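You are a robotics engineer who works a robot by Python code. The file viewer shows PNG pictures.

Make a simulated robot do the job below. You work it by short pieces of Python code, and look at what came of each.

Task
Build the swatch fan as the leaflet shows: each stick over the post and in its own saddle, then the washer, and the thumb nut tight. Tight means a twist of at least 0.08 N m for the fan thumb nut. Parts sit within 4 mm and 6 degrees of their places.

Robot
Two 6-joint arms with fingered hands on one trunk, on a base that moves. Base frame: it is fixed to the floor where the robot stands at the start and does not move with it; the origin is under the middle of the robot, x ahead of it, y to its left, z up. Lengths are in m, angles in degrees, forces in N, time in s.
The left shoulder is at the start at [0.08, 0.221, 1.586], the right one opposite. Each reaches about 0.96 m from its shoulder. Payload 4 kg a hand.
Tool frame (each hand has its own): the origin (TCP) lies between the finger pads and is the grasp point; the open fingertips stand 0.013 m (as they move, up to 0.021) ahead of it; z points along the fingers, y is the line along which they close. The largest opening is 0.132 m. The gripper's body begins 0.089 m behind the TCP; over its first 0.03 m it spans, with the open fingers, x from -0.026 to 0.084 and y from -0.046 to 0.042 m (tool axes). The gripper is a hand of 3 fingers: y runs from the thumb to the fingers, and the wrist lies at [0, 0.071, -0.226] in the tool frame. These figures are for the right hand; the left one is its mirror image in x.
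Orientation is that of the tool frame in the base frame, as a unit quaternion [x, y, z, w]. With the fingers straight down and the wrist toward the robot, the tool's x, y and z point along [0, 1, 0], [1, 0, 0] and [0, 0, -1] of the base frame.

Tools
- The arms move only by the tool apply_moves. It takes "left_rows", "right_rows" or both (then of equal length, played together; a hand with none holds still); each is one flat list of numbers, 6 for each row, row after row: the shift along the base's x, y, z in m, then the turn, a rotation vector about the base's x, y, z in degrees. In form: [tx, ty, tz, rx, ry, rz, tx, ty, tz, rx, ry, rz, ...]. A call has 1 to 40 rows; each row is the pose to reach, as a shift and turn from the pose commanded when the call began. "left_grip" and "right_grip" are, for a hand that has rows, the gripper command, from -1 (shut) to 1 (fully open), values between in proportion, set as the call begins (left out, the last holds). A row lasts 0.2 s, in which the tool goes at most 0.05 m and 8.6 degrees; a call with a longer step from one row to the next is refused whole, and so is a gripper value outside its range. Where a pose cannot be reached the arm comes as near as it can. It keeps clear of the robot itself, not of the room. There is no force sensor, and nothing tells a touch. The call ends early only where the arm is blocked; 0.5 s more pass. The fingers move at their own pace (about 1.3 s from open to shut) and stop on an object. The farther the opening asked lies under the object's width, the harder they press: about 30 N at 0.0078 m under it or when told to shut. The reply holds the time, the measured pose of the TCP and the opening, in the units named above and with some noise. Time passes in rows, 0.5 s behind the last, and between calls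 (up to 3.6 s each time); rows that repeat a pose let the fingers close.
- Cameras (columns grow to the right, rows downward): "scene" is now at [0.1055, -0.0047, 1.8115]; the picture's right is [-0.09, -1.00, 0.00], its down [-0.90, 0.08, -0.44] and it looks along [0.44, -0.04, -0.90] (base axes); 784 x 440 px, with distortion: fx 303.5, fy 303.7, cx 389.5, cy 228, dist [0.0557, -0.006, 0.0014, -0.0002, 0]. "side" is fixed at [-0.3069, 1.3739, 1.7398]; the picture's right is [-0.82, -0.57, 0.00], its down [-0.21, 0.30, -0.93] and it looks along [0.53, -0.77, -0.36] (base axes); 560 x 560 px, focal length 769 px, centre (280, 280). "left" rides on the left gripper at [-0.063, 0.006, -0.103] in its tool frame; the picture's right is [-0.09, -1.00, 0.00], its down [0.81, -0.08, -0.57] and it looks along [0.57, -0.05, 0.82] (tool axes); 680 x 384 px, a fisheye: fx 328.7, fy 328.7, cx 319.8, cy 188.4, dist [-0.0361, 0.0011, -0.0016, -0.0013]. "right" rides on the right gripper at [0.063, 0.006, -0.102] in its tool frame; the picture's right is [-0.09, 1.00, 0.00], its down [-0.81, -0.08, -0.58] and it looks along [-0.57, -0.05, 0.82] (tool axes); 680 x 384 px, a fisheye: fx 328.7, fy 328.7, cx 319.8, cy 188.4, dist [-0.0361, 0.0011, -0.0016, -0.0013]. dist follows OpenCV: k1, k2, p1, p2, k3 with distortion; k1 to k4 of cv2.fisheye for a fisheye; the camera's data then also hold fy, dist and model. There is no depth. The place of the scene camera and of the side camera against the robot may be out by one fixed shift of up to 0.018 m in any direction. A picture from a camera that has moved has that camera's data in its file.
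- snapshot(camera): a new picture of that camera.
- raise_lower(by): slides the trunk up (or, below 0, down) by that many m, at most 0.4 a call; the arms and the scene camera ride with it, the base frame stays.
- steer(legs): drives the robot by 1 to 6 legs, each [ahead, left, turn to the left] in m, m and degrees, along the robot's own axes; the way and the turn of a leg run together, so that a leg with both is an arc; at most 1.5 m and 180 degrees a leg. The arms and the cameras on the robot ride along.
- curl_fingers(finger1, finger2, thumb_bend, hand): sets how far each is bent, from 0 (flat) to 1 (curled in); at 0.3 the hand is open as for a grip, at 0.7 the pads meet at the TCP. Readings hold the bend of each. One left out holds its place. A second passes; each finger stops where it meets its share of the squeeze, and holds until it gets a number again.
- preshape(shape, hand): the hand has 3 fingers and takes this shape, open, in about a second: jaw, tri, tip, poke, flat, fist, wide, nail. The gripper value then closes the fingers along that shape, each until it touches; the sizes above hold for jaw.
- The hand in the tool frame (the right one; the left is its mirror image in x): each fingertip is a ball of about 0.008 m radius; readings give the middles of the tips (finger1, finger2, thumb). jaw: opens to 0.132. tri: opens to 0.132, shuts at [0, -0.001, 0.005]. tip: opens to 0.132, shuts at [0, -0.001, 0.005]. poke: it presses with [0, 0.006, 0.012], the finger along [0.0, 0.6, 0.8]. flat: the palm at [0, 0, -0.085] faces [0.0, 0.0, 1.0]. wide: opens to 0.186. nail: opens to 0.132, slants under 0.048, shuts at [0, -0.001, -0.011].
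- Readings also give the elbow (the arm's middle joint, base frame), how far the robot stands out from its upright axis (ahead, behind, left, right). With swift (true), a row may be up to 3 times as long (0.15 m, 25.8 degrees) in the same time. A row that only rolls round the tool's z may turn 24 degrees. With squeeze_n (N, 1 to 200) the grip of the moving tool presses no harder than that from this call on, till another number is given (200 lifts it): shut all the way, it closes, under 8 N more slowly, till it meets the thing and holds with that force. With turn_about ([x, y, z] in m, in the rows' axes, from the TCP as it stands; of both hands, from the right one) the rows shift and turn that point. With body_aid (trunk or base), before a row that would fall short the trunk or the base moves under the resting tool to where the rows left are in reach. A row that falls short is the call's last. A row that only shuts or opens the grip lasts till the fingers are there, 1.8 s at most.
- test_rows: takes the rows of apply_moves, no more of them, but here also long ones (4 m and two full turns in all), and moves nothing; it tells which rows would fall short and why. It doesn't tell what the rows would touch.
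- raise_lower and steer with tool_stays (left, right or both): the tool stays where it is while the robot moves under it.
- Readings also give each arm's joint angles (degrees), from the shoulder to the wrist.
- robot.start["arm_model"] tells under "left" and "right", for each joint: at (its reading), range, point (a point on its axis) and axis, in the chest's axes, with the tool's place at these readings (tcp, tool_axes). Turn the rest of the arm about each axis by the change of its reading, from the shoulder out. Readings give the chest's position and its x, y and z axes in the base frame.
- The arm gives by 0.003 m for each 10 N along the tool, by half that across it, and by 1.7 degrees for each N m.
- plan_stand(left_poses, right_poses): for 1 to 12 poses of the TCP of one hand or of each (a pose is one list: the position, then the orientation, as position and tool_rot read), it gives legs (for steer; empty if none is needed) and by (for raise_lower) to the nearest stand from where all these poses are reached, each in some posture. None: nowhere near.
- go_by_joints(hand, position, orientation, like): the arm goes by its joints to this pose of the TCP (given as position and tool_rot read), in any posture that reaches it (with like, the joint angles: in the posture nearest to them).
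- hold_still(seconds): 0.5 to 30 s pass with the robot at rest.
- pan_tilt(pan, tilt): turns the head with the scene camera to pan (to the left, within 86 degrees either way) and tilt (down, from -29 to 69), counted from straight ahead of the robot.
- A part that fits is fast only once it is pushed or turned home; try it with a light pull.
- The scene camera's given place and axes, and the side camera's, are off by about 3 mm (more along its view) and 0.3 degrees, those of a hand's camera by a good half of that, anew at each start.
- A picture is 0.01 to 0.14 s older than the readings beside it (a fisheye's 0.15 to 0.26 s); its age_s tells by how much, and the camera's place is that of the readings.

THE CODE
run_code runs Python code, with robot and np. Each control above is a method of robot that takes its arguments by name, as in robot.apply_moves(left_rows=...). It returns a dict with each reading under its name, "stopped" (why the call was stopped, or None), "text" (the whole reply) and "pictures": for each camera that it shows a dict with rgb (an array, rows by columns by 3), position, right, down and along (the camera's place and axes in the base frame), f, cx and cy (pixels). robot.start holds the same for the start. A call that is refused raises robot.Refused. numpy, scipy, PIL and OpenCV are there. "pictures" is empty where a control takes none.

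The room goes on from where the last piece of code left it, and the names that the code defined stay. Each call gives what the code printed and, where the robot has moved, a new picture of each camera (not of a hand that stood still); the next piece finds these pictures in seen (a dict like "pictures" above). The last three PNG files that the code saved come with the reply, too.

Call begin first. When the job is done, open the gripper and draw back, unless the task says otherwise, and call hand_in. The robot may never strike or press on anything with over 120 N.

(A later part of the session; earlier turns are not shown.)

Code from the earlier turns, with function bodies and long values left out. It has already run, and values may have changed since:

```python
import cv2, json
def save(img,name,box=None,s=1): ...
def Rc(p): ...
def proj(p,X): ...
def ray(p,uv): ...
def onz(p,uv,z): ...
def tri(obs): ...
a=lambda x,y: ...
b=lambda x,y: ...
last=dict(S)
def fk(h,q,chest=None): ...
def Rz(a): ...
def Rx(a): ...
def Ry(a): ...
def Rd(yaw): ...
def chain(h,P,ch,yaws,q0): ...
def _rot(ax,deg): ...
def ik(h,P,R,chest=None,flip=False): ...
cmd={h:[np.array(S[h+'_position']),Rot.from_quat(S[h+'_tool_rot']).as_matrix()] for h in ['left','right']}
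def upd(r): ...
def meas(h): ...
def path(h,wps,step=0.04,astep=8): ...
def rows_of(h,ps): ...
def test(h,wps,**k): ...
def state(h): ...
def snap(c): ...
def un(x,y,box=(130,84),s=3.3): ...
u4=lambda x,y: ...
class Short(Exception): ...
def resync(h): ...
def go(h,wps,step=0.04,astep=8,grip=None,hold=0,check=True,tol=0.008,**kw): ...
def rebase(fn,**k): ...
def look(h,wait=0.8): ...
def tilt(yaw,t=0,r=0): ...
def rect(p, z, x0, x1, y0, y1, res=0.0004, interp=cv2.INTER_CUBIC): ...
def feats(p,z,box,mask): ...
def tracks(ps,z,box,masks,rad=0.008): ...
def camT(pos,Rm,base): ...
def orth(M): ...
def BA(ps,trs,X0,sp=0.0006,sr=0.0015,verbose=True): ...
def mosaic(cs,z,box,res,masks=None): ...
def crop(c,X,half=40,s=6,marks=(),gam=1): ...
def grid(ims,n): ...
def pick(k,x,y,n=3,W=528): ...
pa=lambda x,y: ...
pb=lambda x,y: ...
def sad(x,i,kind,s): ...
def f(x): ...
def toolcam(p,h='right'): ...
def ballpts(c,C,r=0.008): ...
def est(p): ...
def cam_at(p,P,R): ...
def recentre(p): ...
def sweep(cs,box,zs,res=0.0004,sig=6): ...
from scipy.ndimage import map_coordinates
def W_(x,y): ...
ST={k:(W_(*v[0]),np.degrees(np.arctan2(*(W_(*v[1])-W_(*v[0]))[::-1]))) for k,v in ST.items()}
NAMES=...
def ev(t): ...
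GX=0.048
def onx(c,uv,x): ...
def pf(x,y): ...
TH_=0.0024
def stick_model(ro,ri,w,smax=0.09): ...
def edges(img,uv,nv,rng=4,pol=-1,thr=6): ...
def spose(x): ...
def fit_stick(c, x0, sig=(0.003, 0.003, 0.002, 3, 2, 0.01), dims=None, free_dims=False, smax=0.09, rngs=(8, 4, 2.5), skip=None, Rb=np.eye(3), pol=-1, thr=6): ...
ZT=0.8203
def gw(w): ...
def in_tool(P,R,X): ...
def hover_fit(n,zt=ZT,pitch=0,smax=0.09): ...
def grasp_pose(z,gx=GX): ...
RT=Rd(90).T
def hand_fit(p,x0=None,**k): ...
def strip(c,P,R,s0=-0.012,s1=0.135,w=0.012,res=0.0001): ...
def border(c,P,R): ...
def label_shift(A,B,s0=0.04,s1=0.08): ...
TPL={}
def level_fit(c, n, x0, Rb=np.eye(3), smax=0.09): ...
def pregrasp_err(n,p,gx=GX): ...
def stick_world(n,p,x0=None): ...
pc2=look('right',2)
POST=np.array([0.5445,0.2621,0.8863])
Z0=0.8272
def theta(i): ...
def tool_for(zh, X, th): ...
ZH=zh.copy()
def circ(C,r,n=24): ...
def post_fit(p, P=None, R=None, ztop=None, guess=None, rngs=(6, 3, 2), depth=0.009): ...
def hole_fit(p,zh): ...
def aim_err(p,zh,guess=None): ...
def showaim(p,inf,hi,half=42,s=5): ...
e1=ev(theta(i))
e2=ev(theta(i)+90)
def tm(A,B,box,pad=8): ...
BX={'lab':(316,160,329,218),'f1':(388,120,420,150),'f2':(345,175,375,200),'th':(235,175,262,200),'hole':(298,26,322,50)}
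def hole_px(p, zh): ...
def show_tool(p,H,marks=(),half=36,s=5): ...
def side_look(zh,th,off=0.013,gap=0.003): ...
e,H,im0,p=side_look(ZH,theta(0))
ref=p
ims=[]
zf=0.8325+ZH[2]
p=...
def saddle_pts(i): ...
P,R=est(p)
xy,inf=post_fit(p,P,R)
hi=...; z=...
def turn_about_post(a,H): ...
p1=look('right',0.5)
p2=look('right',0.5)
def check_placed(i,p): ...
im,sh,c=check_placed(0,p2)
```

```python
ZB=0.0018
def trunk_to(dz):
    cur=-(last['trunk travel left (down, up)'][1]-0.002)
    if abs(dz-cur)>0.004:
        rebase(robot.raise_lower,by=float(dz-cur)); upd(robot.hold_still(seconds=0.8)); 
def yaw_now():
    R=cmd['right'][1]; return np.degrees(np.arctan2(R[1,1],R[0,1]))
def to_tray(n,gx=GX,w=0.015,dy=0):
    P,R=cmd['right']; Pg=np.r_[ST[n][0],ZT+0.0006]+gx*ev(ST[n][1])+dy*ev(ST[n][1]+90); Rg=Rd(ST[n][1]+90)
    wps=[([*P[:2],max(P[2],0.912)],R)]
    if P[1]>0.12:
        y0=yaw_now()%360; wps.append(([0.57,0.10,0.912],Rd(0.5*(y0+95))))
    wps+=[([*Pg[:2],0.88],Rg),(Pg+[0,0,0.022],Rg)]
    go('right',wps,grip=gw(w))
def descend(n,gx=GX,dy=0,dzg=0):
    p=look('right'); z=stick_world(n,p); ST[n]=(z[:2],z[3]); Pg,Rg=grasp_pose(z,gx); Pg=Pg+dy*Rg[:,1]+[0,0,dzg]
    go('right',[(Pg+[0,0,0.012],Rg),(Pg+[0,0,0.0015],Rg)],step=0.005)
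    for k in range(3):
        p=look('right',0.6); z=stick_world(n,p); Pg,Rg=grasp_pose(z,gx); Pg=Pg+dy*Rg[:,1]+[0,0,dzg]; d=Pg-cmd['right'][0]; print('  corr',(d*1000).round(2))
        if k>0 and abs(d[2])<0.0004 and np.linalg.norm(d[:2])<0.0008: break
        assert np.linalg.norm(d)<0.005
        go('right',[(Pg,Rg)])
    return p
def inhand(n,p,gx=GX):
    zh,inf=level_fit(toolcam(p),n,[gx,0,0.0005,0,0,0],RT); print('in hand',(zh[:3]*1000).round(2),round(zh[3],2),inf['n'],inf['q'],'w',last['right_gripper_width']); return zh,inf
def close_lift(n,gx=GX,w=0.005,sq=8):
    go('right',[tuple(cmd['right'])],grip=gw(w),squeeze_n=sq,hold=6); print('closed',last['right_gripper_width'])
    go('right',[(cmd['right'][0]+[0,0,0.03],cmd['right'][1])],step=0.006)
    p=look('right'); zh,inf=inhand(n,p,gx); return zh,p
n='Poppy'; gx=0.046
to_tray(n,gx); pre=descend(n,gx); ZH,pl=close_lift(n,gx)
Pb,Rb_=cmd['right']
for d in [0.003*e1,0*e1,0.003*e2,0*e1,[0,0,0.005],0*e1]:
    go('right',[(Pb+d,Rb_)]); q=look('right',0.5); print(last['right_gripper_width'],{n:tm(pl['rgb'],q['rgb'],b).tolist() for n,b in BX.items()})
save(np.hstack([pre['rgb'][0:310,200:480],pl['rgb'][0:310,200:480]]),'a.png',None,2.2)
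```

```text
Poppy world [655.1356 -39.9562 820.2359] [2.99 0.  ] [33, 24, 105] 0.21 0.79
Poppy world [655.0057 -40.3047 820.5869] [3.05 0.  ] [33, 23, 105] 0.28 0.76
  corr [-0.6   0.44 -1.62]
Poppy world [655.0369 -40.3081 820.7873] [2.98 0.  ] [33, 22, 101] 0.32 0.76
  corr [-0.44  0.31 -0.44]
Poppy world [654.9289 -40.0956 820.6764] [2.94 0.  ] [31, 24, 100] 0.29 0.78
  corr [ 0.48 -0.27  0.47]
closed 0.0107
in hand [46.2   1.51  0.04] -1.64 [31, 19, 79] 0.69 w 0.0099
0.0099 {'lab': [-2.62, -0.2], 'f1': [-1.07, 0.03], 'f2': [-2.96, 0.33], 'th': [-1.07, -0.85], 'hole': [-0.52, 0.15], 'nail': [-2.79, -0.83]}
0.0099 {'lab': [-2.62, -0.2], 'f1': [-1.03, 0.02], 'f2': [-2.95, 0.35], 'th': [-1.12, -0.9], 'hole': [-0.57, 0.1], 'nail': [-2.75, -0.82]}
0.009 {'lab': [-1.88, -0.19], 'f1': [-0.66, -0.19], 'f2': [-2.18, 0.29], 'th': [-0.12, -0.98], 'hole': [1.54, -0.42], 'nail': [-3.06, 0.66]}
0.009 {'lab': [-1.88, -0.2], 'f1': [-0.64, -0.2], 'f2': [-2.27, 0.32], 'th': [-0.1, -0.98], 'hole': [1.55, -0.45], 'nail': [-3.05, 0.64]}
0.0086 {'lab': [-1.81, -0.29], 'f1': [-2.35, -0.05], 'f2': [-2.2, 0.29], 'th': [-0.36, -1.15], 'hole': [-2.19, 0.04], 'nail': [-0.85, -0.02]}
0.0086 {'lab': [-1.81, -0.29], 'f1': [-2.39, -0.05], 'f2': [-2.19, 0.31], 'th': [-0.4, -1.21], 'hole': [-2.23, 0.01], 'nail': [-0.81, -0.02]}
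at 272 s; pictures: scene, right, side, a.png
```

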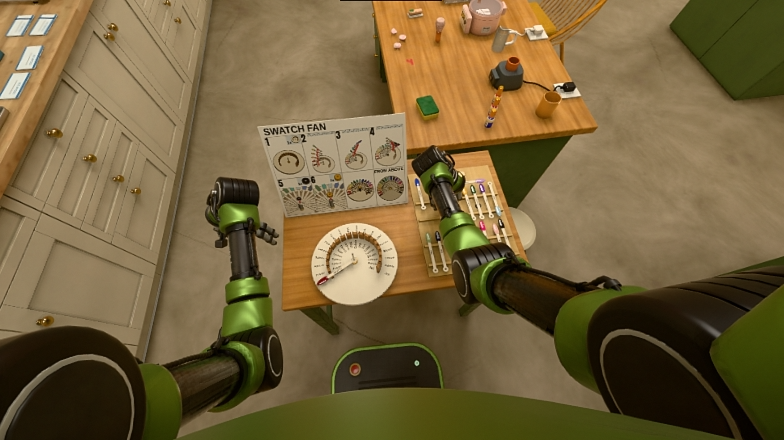

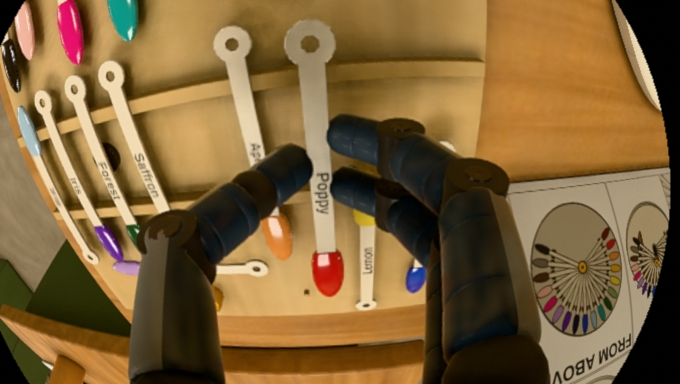

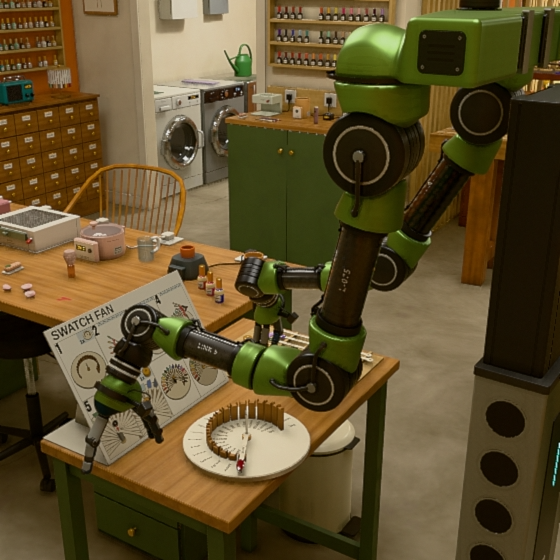

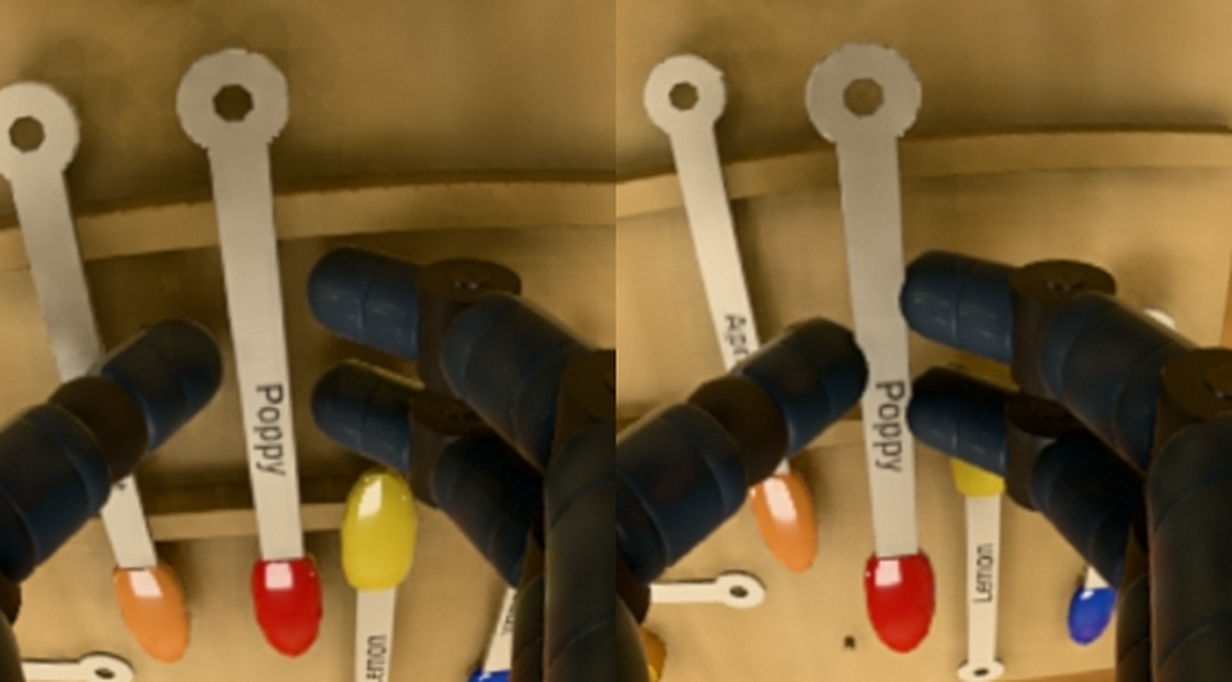

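```python
go('right',[tuple(cmd['right'])],grip=-1,squeeze_n=5,hold=6)
p=look('right'); ZH,inf=inhand(n,p,gx); print(p['tips'])
def to_post(i,zh):
    th=theta(i); P1,R1=tool_for(zh,POST+[0,0,0.028]+0.013*ev(th+90),th); P,R=cmd['right']
    y0=yaw_now(); y1=th+90; y0=(y0-y1+180)%360-180+y1
    go('right',[([*P[:2],0.912],R),([0.57,0.10,0.915],Rd(0.5*(y0+y1))),(P1,R1)])
    P1,R1=tool_for(zh,POST+[0,0,0.012]+0.013*ev(th+90),th); go('right',[(P1,R1)],step=0.008)
    recentre(look('right'))
def labelpose(p,n):
    return tm(p['rgb'],p['rgb'],BX['lab'])
def align(i,zh):
    e,H,im0,p=side_look(zh,theta(i))
    assert abs(np.linalg.norm(e)-0.013)<0.004
    go('right',[(cmd['right'][0]+np.r_[e,0],cmd['right'][1])],step=0.005)
    for k in range(3):
        p=look('right',0.6); H2,hi=hole_px(p,np.r_[H,zh[3:]]); d=H2-H; print('  hole moved',(d[:2]*1000).round(2),hi['n'])
        if abs(d[1])<0.0003 or k==2: break
        go('right',[(cmd['right'][0]-cmd['right'][1]@[0,d[1],0],cmd['right'][1])]); H=H2
    return H2,p,[im0,show_tool(p,H2,[(hi['X'],(0,0,255))],half=21,s=10)]
def slip(ref,p): return {n:tm(ref['rgb'],p['rgb'],BX[n],pad=14).tolist() for n in('lab','nail')}
def thread(i,zh):
    H,ref,ims=align(i,zh)
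    go('right',[(cmd['right'][0]-[0,0,0.009],cmd['right'][1])],step=0.0015)
    p=look('right',0.6); s=slip(ref,p); print('threaded?',s); ims.append(show_tool(p,H,half=21,s=10))
    return H,ref,p,ims,s
i=1; to_post(i,ZH); H,ref,p,ims,s=thread(i,ZH); save(np.hstack(ims),'a.png')
```

```text
in hand [46.22  0.66  1.02] -1.47 [28, 19, 86] 0.74 w 0.0076
[[ 0.013   0.0106  0.0055]
 [-0.0126  0.0107  0.0047]
 [-0.0005 -0.0121  0.0044]]
post [544.49 262.47] 31 / 31 hole [46.15  2.06] 24 2.91 z err -0.06
  hole moved [-0.14 -0.11] 20
threaded? {'lab': [0.04, -0.03], 'nail': [0.07, -0.05]}
at 286 s; pictures: scene, right, side, a.png
```

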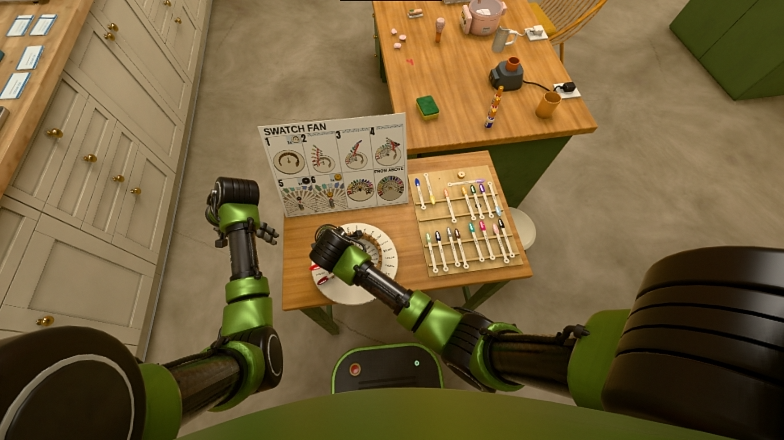

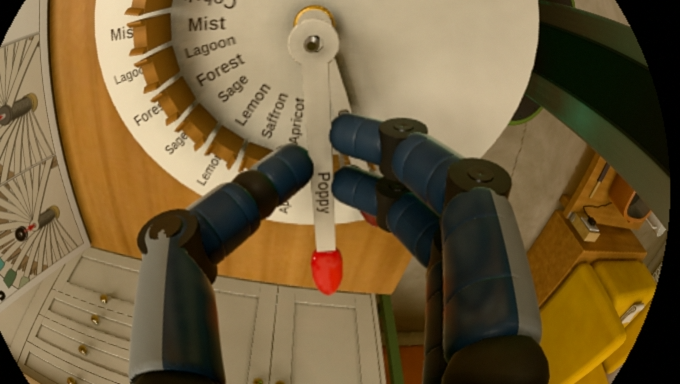

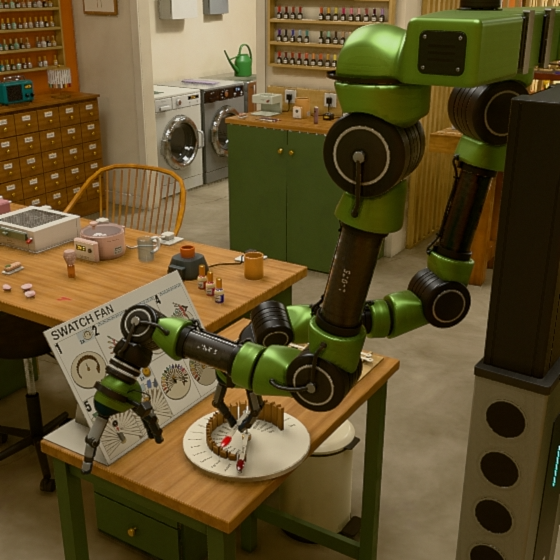

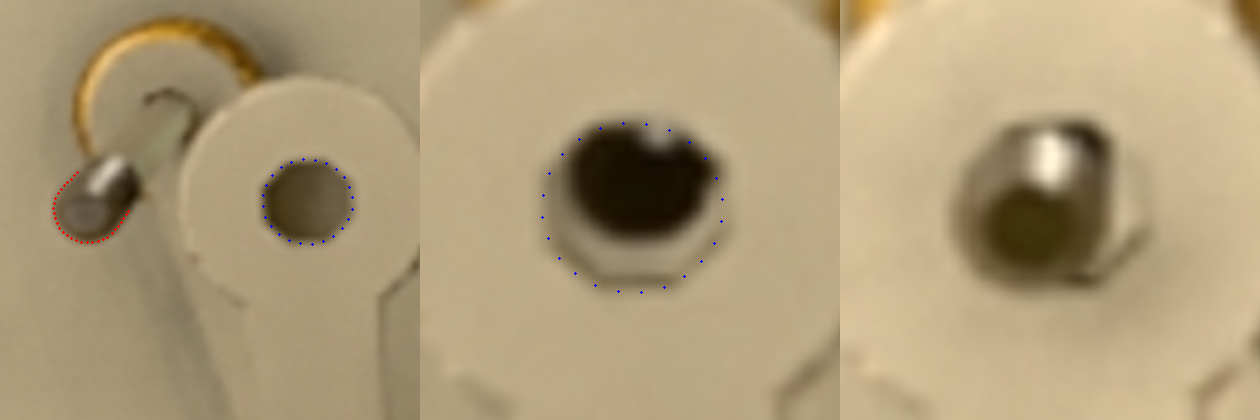

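```python
def direction(p,H,zh):
    P,R=est(p); z,hi=fit_stick(toolcam(p),np.r_[H,zh[3:6]],sig=(.0003,.001,1e-6,1.5,1e-3,1e-3),Rb=RT,smax=0.093,rngs=(4,3,2),thr=4,skip=(0.01,0.03),pol=0)
    d=np.degrees(np.arctan2(*(R@RT@spose(z)[1])[1::-1,0])); return d,z,hi
def lower(i,zh,H,ref,clear=0.0012):
    zf=Z0+0.0024*i+0.0123+clear; z1=cmd['right'][0][2]; errs=[]
    for zt in np.linspace(z1,zf+0.002,max(1,int(np.ceil((z1-zf)/0.02)))+1)[1:]:
        if zt<z1: go('right',[(np.r_[cmd['right'][0][:2],zt],cmd['right'][1])],step=0.003)
        p=look('right',0.5); s=slip(ref,p); errs.append(est(p)[0][2]-cmd['right'][0][2]); print('  down',round(zt,4),s,round(errs[-1]*1000,2))
        assert abs(s['nail'][1])<5 and abs(s['lab'][1])<3,'slip'
    d,z,hi=direction(p,H,zh); a_=(theta(i)-d+180)%360-180; print('  dir off',round(a_,2),hi['n']); assert abs(a_)<3
    P,R=cmd['right']; C=P+R@H; Pn=C+Rz(a_)@(P-C); Pn[2]=zf-np.mean(errs)
    go('right',[(Pn,Rz(a_)@R)]); p=look('right',0.5); d,z,hi=direction(p,H,zh); print('  dir now',round((theta(i)-d+180)%360-180,2),'z',round((est(p)[0][2]-zf)*1000,2))
    P,R=est(p); im=crop(cam_at(p,P,R),np.r_[POST[:2],Z0+0.0024*i+0.005]+0.082*ev(theta(i)),42,5,[(saddle_pts(i),(0,255,0)),(hi['X']@R.T+P,(0,0,255))])[0]
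    return p,im
def release(i):
    go('right',[tuple(cmd['right'])],grip=gw(0.016),hold=3)
    go('right',[(cmd['right'][0]+[0,0,0.02],cmd['right'][1])],step=0.006)
    p=look('right',0.5); im,sh,c=check_placed(i,p); print('placed',NAMES[i],sh); return p,im
p,im=lower(i,ZH,H,ref); save(im,'a.png',None,2)
```

```text
down 0.8708 {'lab': [0.08, -0.03], 'nail': [0.23, -0.78]} -1.13
  down 0.858 {'lab': [-0.21, 0.18], 'nail': [0.86, -0.73]} -1.03
  down 0.8451 {'lab': [-0.5, 0.28], 'nail': [0.17, 0.26]} -1.37
  dir off 1.04 [24, 12, 67]
  dir now -0.15 z -0.71
at 293 s; pictures: scene, right, side, a.png
```

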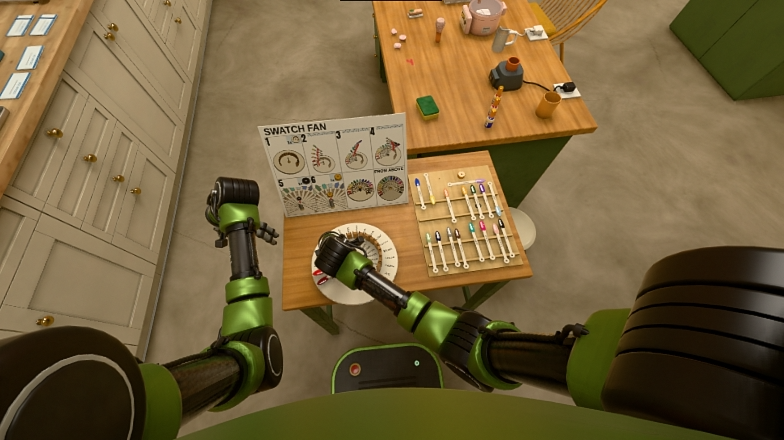

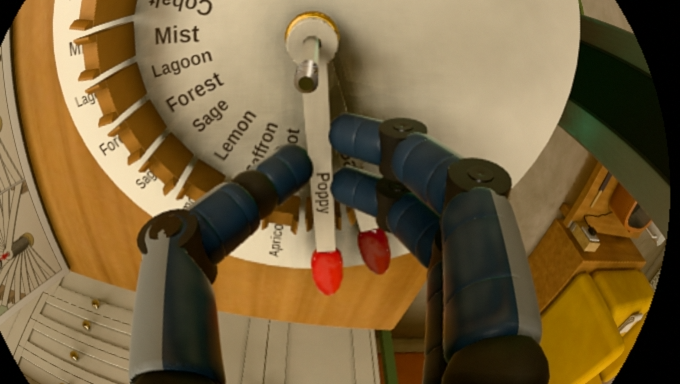

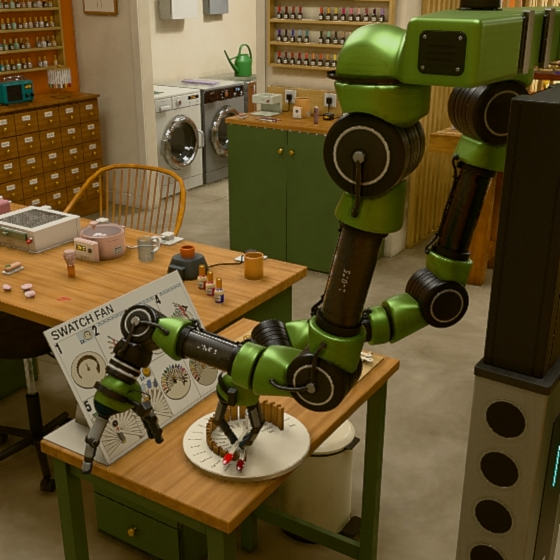

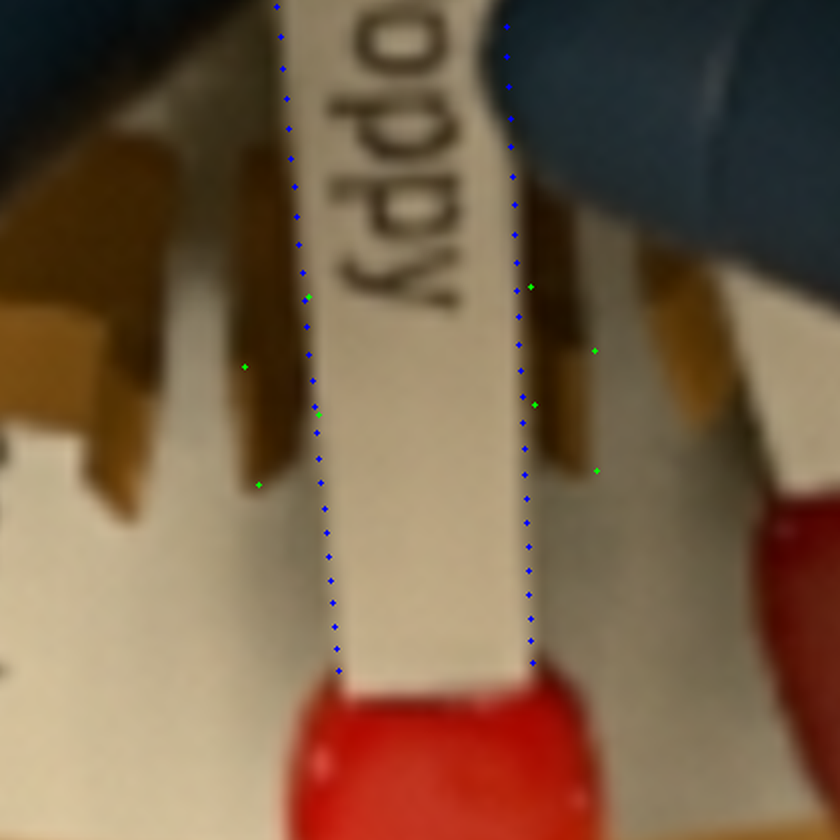

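```python
p,im=release(i); save(p['rgb'][0:310,180:480],'a.png',None,2.5); save(im,'b.png')
```

```text
placed Poppy (np.float32(-0.00013423855), 0.8427608609199524)
at 297 s; pictures: scene, right, side, a.png, b.png
```

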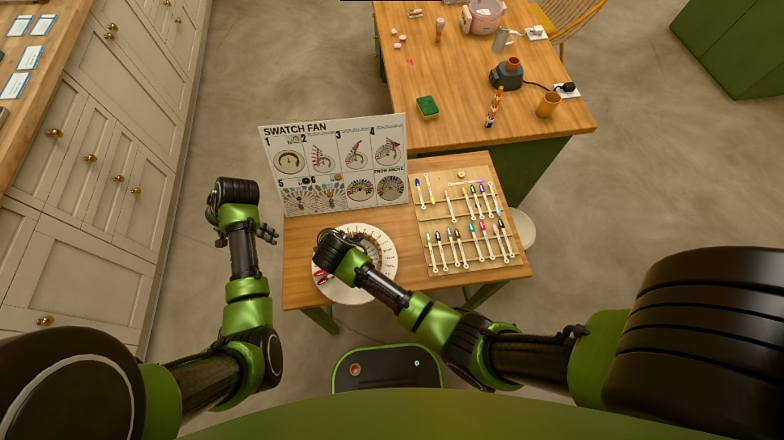

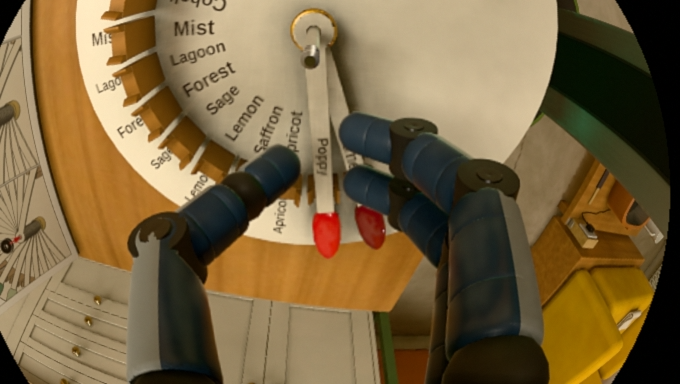

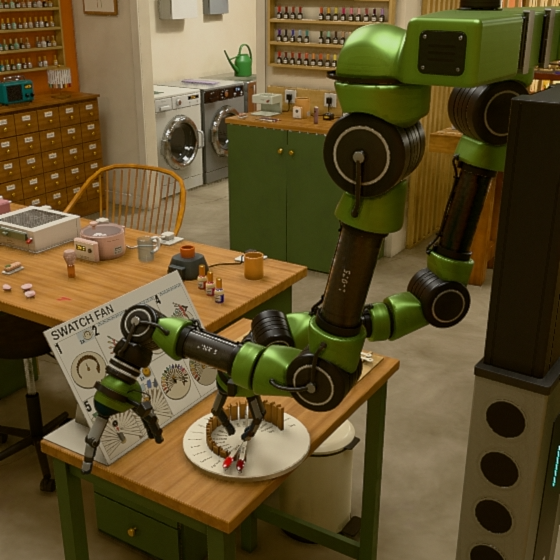

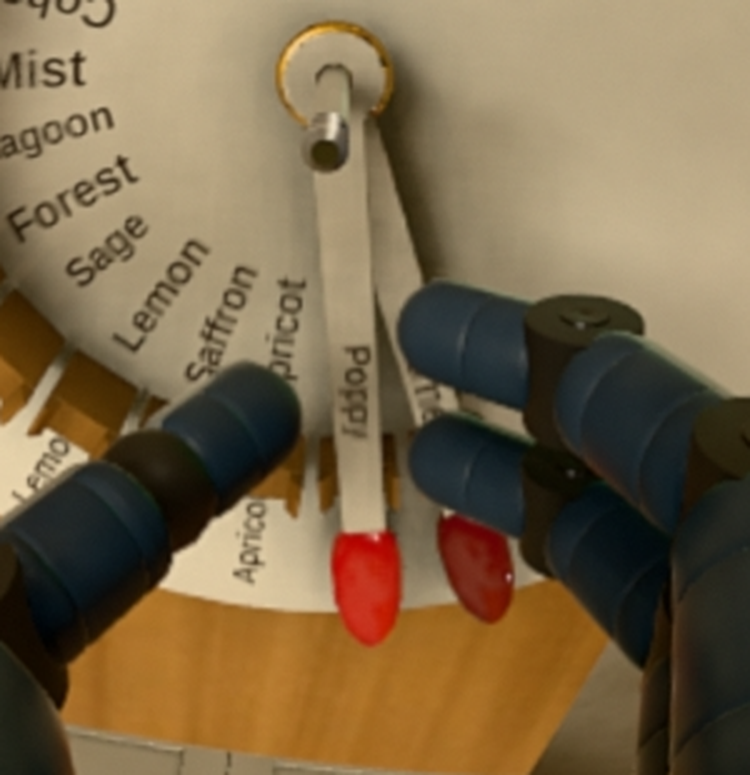

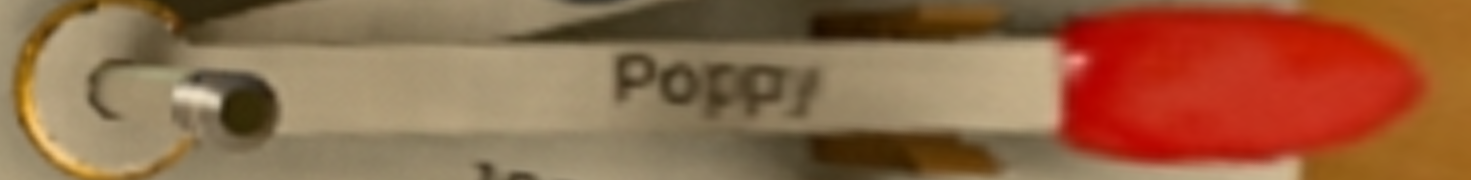

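```python
def close_lift(n,gx=GX):
    go('right',[tuple(cmd['right'])],grip=-1,squeeze_n=5,hold=8); w=last['right_gripper_width']; print('closed',w); assert w>0.0045,'grip too narrow'
    go('right',[(cmd['right'][0]+[0,0,0.03],cmd['right'][1])],step=0.006)
    p=look('right'); zh,inf=inhand(n,p,gx); assert last['right_gripper_width']>0.0045 and inf['q']>0.55 and abs(zh[2]-0.0005)<0.002,'bad hold'
    return zh,p
G={}
def place(i,zh):
    to_post(i,zh); H,ref,p,ims,s=thread(i,zh); G.update(H=H,ref=ref,ims=ims); save(np.hstack(ims),'a.png')
    assert abs(s['nail'][1])<2.5 and abs(s['lab'][1])<1.5,'not threaded'
    p,im=lower(i,zh,H,ref); p,st_=release(i)
    top=np.hstack(ims+[im]); st_=cv2.resize(st_,(top.shape[1],int(st_.shape[0]*top.shape[1]/st_.shape[1])))
    save(np.vstack([top,st_]),'a.png',None,0.8)
def do(i,gx=GX,w=0.015,dy=0):
    n=NAMES[i]; to_tray(n,gx,w,dy); G['pre']=descend(n,gx,dy); zh,pl=close_lift(n,gx); G['zh']=zh; place(i,zh)
do(2)
```

```text
Apricot world [656.1257 -73.671  821.2784] [3.9 0. ] [35, 24, 106] 0.23 0.74
Apricot world [656.8605 -73.4842 820.8502] [3.78 0.  ] [34, 20, 103] 0.27 0.71
  corr [ 0.61  0.14 -1.26]
Apricot world [656.4121 -73.2944 820.9765] [3.86 0.  ] [34, 21, 106] 0.27 0.71
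  corr [0.38 0.31 0.1 ]
closed 0.0041
Traceback (most recent call last):
  File "code60", line 16, in <module>
    do(2)
    ~~^^^
  File "code60", line 15, in do
    n=NAMES[i]; to_tray(n,gx,w,dy); G['pre']=descend(n,gx,dy); zh,pl=close_lift(n,gx); G['zh']=zh; place(i,zh)
                                                                     ~~~~~~~~~~^^^^^^
  File "code60", line 3, in close_lift
    go('right',[tuple(cmd['right'])],grip=-1,squeeze_n=5,hold=8); w=last['right_gripper_width']; print('closed',w); assert w>0.0045,'grip too narrow'
                                                                                                                           ^^^^^^^^
AssertionError: grip too narrow
at 308 s; pictures: scene, right, side
```

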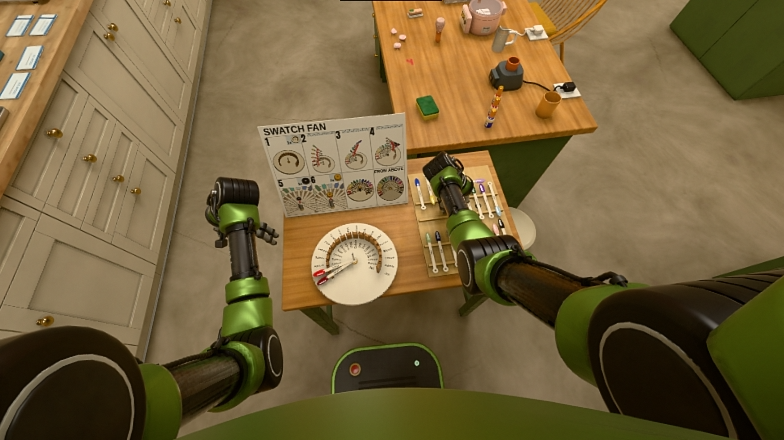

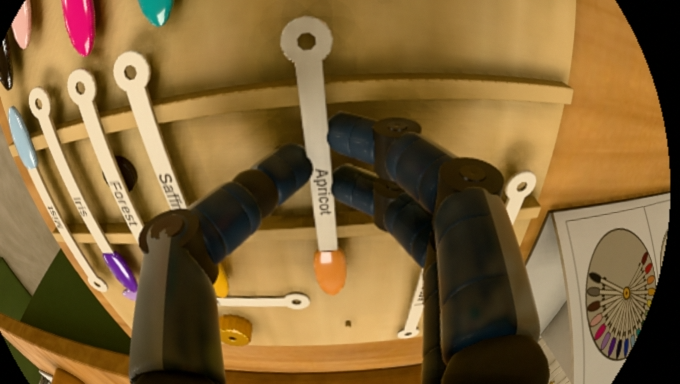

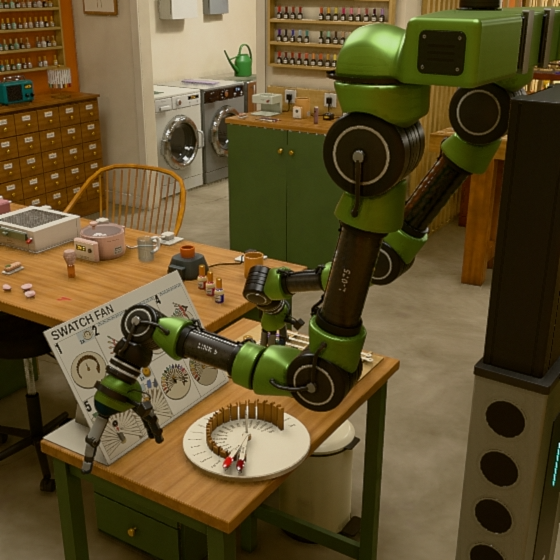

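```python
n='Apricot'; pc=look('right',1.5); print(last['right_gripper_width'],pc['tips']); zh,inf=inhand(n,pc)
go('right',[(cmd['right'][0]+[0,0,0.008],cmd['right'][1])],step=0.003)
p=look('right',1.5); zh,inf=inhand(n,p)
save(np.hstack([q['rgb'][0:310,230:410] for q in (pc2,pc,p)]),'a.png',None,2.5)
```

```text
0.0041 [[ 0.0118  0.0096  0.0058]
 [-0.0119  0.0102  0.0058]
 [ 0.001  -0.0119  0.0041]]
in hand [47.44 -0.27  0.13] -0.41 [34, 17, 92] 0.61 w 0.0041
in hand [47.43 -0.29  0.16] -0.39 [33, 17, 92] 0.61 w 0.0041
at 312 s; pictures: scene, right, side, a.png
```

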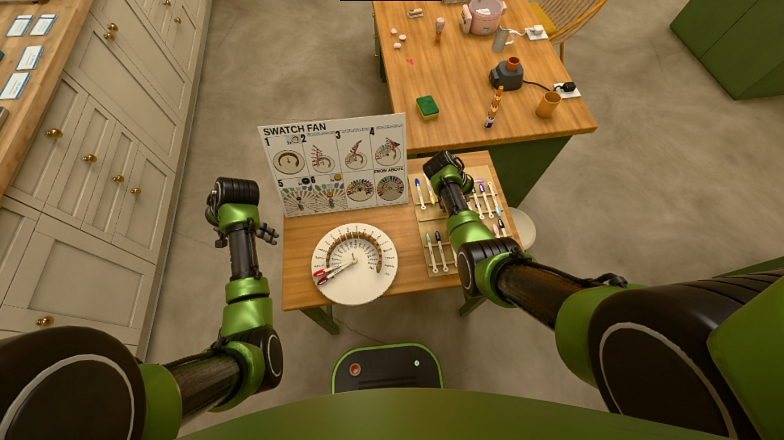

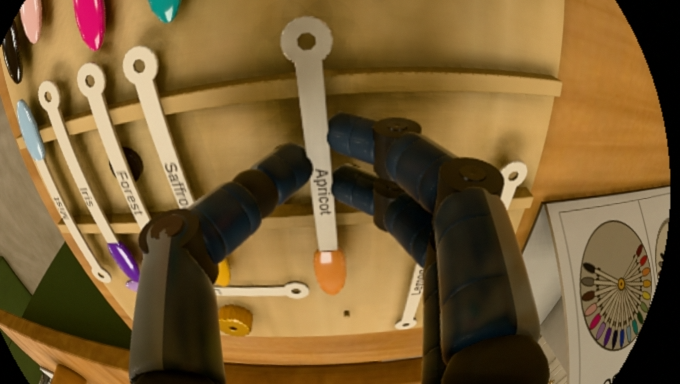

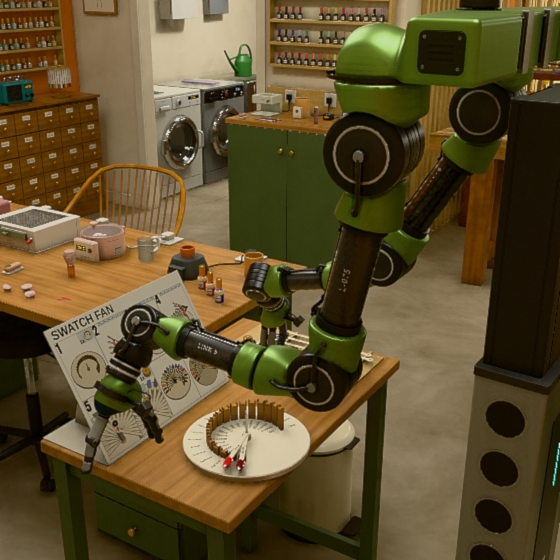

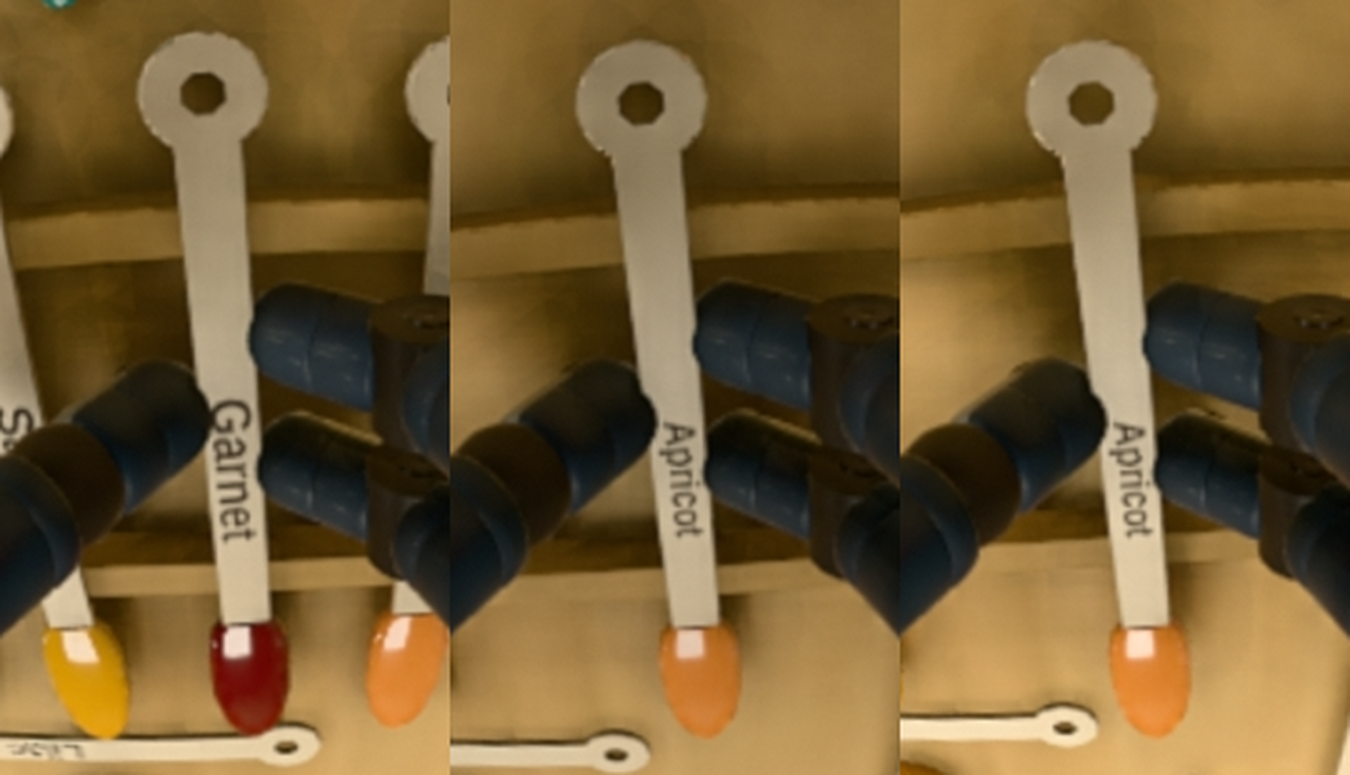

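```python
def close_lift(n,gx=GX):
    go('right',[tuple(cmd['right'])],grip=-1,squeeze_n=5,hold=8)
    go('right',[(cmd['right'][0]+[0,0,0.008],cmd['right'][1])],step=0.003)
    p=look('right'); zh,inf=inhand(n,p,gx); assert last['right_gripper_width']>0.002 and inf['q']>0.45 and abs(zh[2]-0.0005)<0.002,'bad hold'
    go('right',[(cmd['right'][0]+[0,0,0.02],cmd['right'][1])],step=0.01)
    return zh,p
go('right',[(cmd['right'][0]+[0,0,0.02],cmd['right'][1])],step=0.01)
place(2,zh)
```

```text
post [544.5  262.08] 31 / 31 hole [47.34 -0.27] 23 2.95 z err -0.56
  hole moved [-0.03 -0.19] 17
threaded? {'lab': [0.98, -1.01], 'nail': [0.77, -4.16]}
Traceback (most recent call last):
  File "code62", line 9, in <module>
    place(2,zh)
    ~~~~~^^^^^^
  File "code60", line 10, in place
    assert abs(s['nail'][1])<2.5 and abs(s['lab'][1])<1.5,'not threaded'
           ^^^^^^^^^^^^^^^^^^^^^^^^^^^^^^^^^^^^^^^^^^^^^^
AssertionError: not threaded
at 323 s; pictures: scene, right, side, a.png
```

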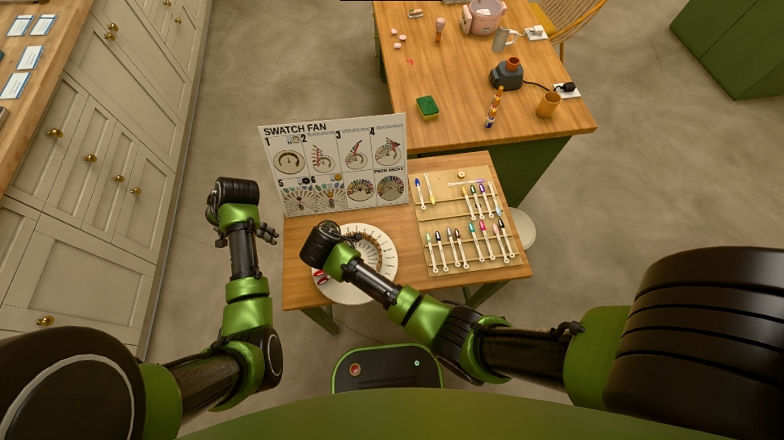

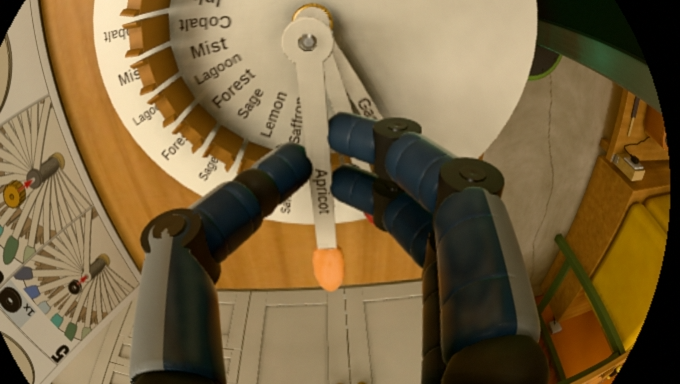

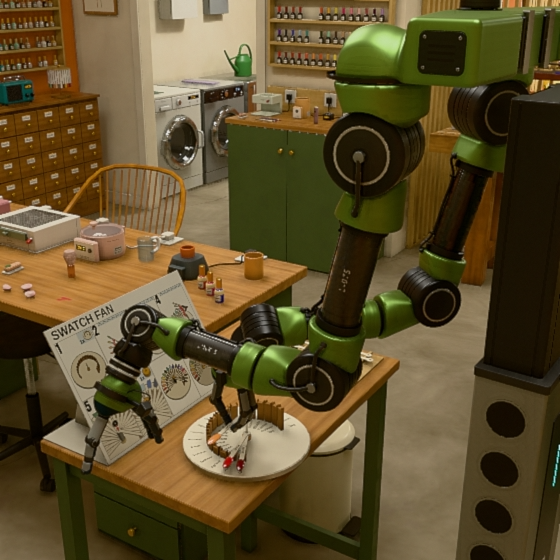

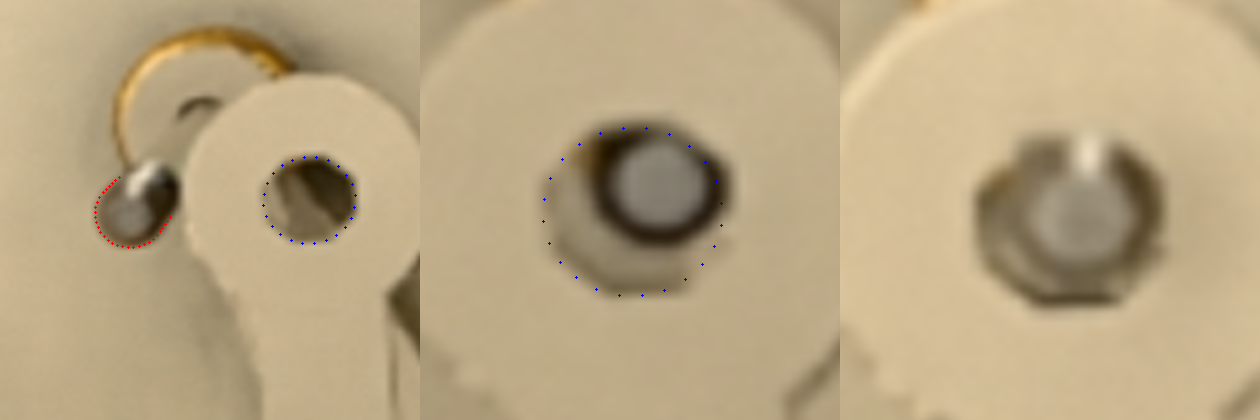

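```python
H=G['H']; ref=G['ref']; R=cmd['right'][1]; ims=[]
go('right',[(cmd['right'][0]+R@[0,0.0006,0],R)]); p=look('right',0.6); print(slip(ref,p)); ims.append(show_tool(p,H,half=21,s=10))
go('right',[(cmd['right'][0]-[0,0,0.003],R)],step=0.001); p=look('right',0.6); print(slip(ref,p)); ims.append(show_tool(p,H,half=21,s=10))
save(np.hstack(ims),'a.png')
```

```text
{'lab': [1.12, -0.83], 'nail': [1.39, -3.05]}
{'lab': [1.11, -0.83], 'nail': [1.47, -3.08]}
at 326 s; pictures: scene, right, side, a.png
```

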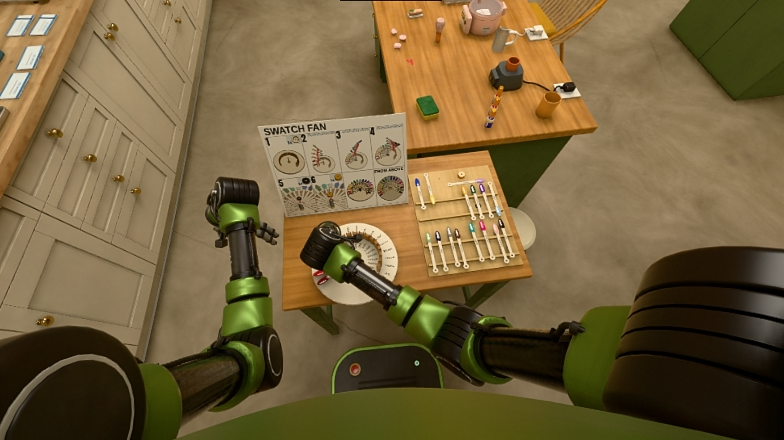

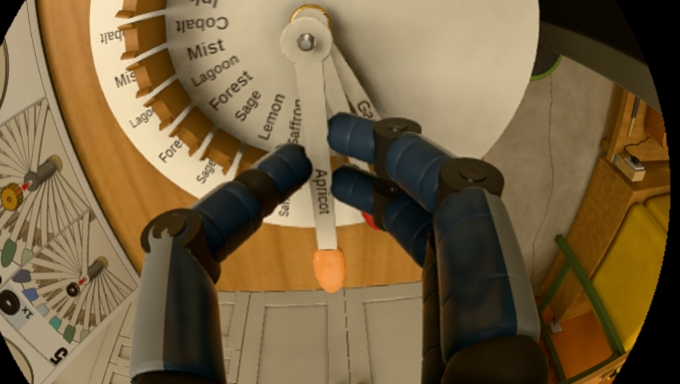

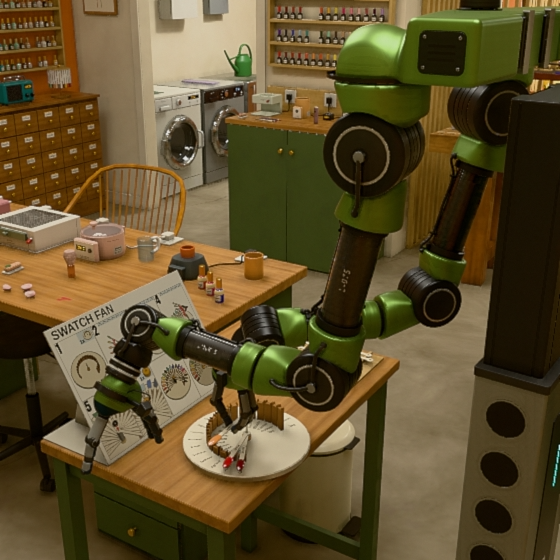

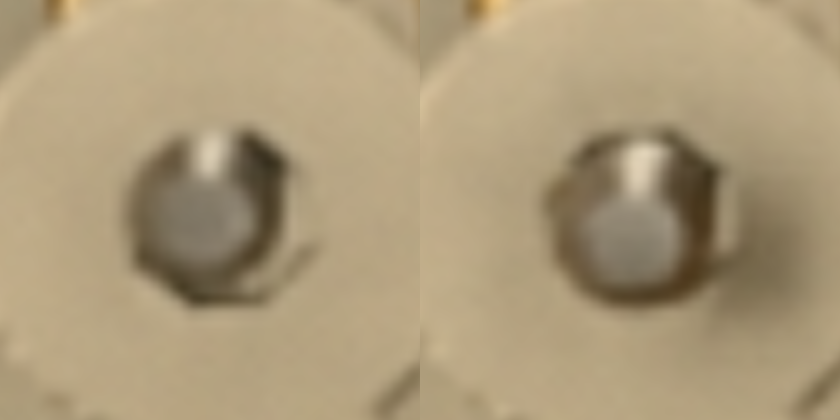

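```python
ref_ap=ref
p,im=lower(2,zh,H,p); p,st_=release(2)
def through(p,H,gap=0.003):
    # post axis in the tool frame from its edge as seen through the hole
    c=toolcam(p); img=p['rgb'].astype(float).mean(2); P,R=est(p); dn=R.T@[0,0,-1.0]
    dep=TH_+gap+0.001; C=H+dn*dep; t=np.radians(np.arange(0,360,10)); N=np.c_[np.cos(t),np.sin(t),0*t]
    far=N@((C-c['position'])*[1,1,0]/np.linalg.norm((C-c['position'])[:2]))>-0.2; N=N[far]
    uh=proj(c,H)[0]; rh=np.linalg.norm(proj(c,H+[0,0.00277,0])[0]-uh); best=(-1e9,None)
    for dx in np.arange(-0.0014,0.00141,0.0001):
        for dy in np.arange(-0.0014,0.00141,0.0001):
            X=C+[dx,dy,0]+0.00228*N; a_=proj(c,X+N*0.0003); b2=proj(c,X-N*0.0003); ins=np.linalg.norm(proj(c,X)-uh,axis=1)<rh-1.2
            g=map_coordinates(img,[a_[:,1],a_[:,0]],order=1)-map_coordinates(img,[b2[:,1],b2[:,0]],order=1); s=(g*ins).sum()/(ins.sum()+3)
            if s>best[0]: best=(s,np.array([dx,dy,0]),X[ins])
    return best[1],dict(s=round(best[0],1),n=len(best[2]),X=best[2])
e,inf=through(ref_ap,H); print(e*1000,inf['s'],inf['n'])
save(np.hstack([im,show_tool(ref_ap,H,[(inf['X'],(255,0,0))],half=21,s=10)]),'a.png'); save(st_,'b.png')
```

```text
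down 0.8637 {'lab': [0.07, -0.22], 'nail': [0.1, -2.67]} -0.4
  down 0.8475 {'lab': [0.16, -0.12], 'nail': [0.72, -3.16]} 0.19
  dir off -0.52 [18, 13, 61]
  dir now 0.23 z -0.03
placed Apricot (np.float32(2.8063794e-05), 0.712539553642273)
[-0.1  0.5  0. ] 57.5 17
at 336 s; pictures: scene, right, side, a.png, b.png
```

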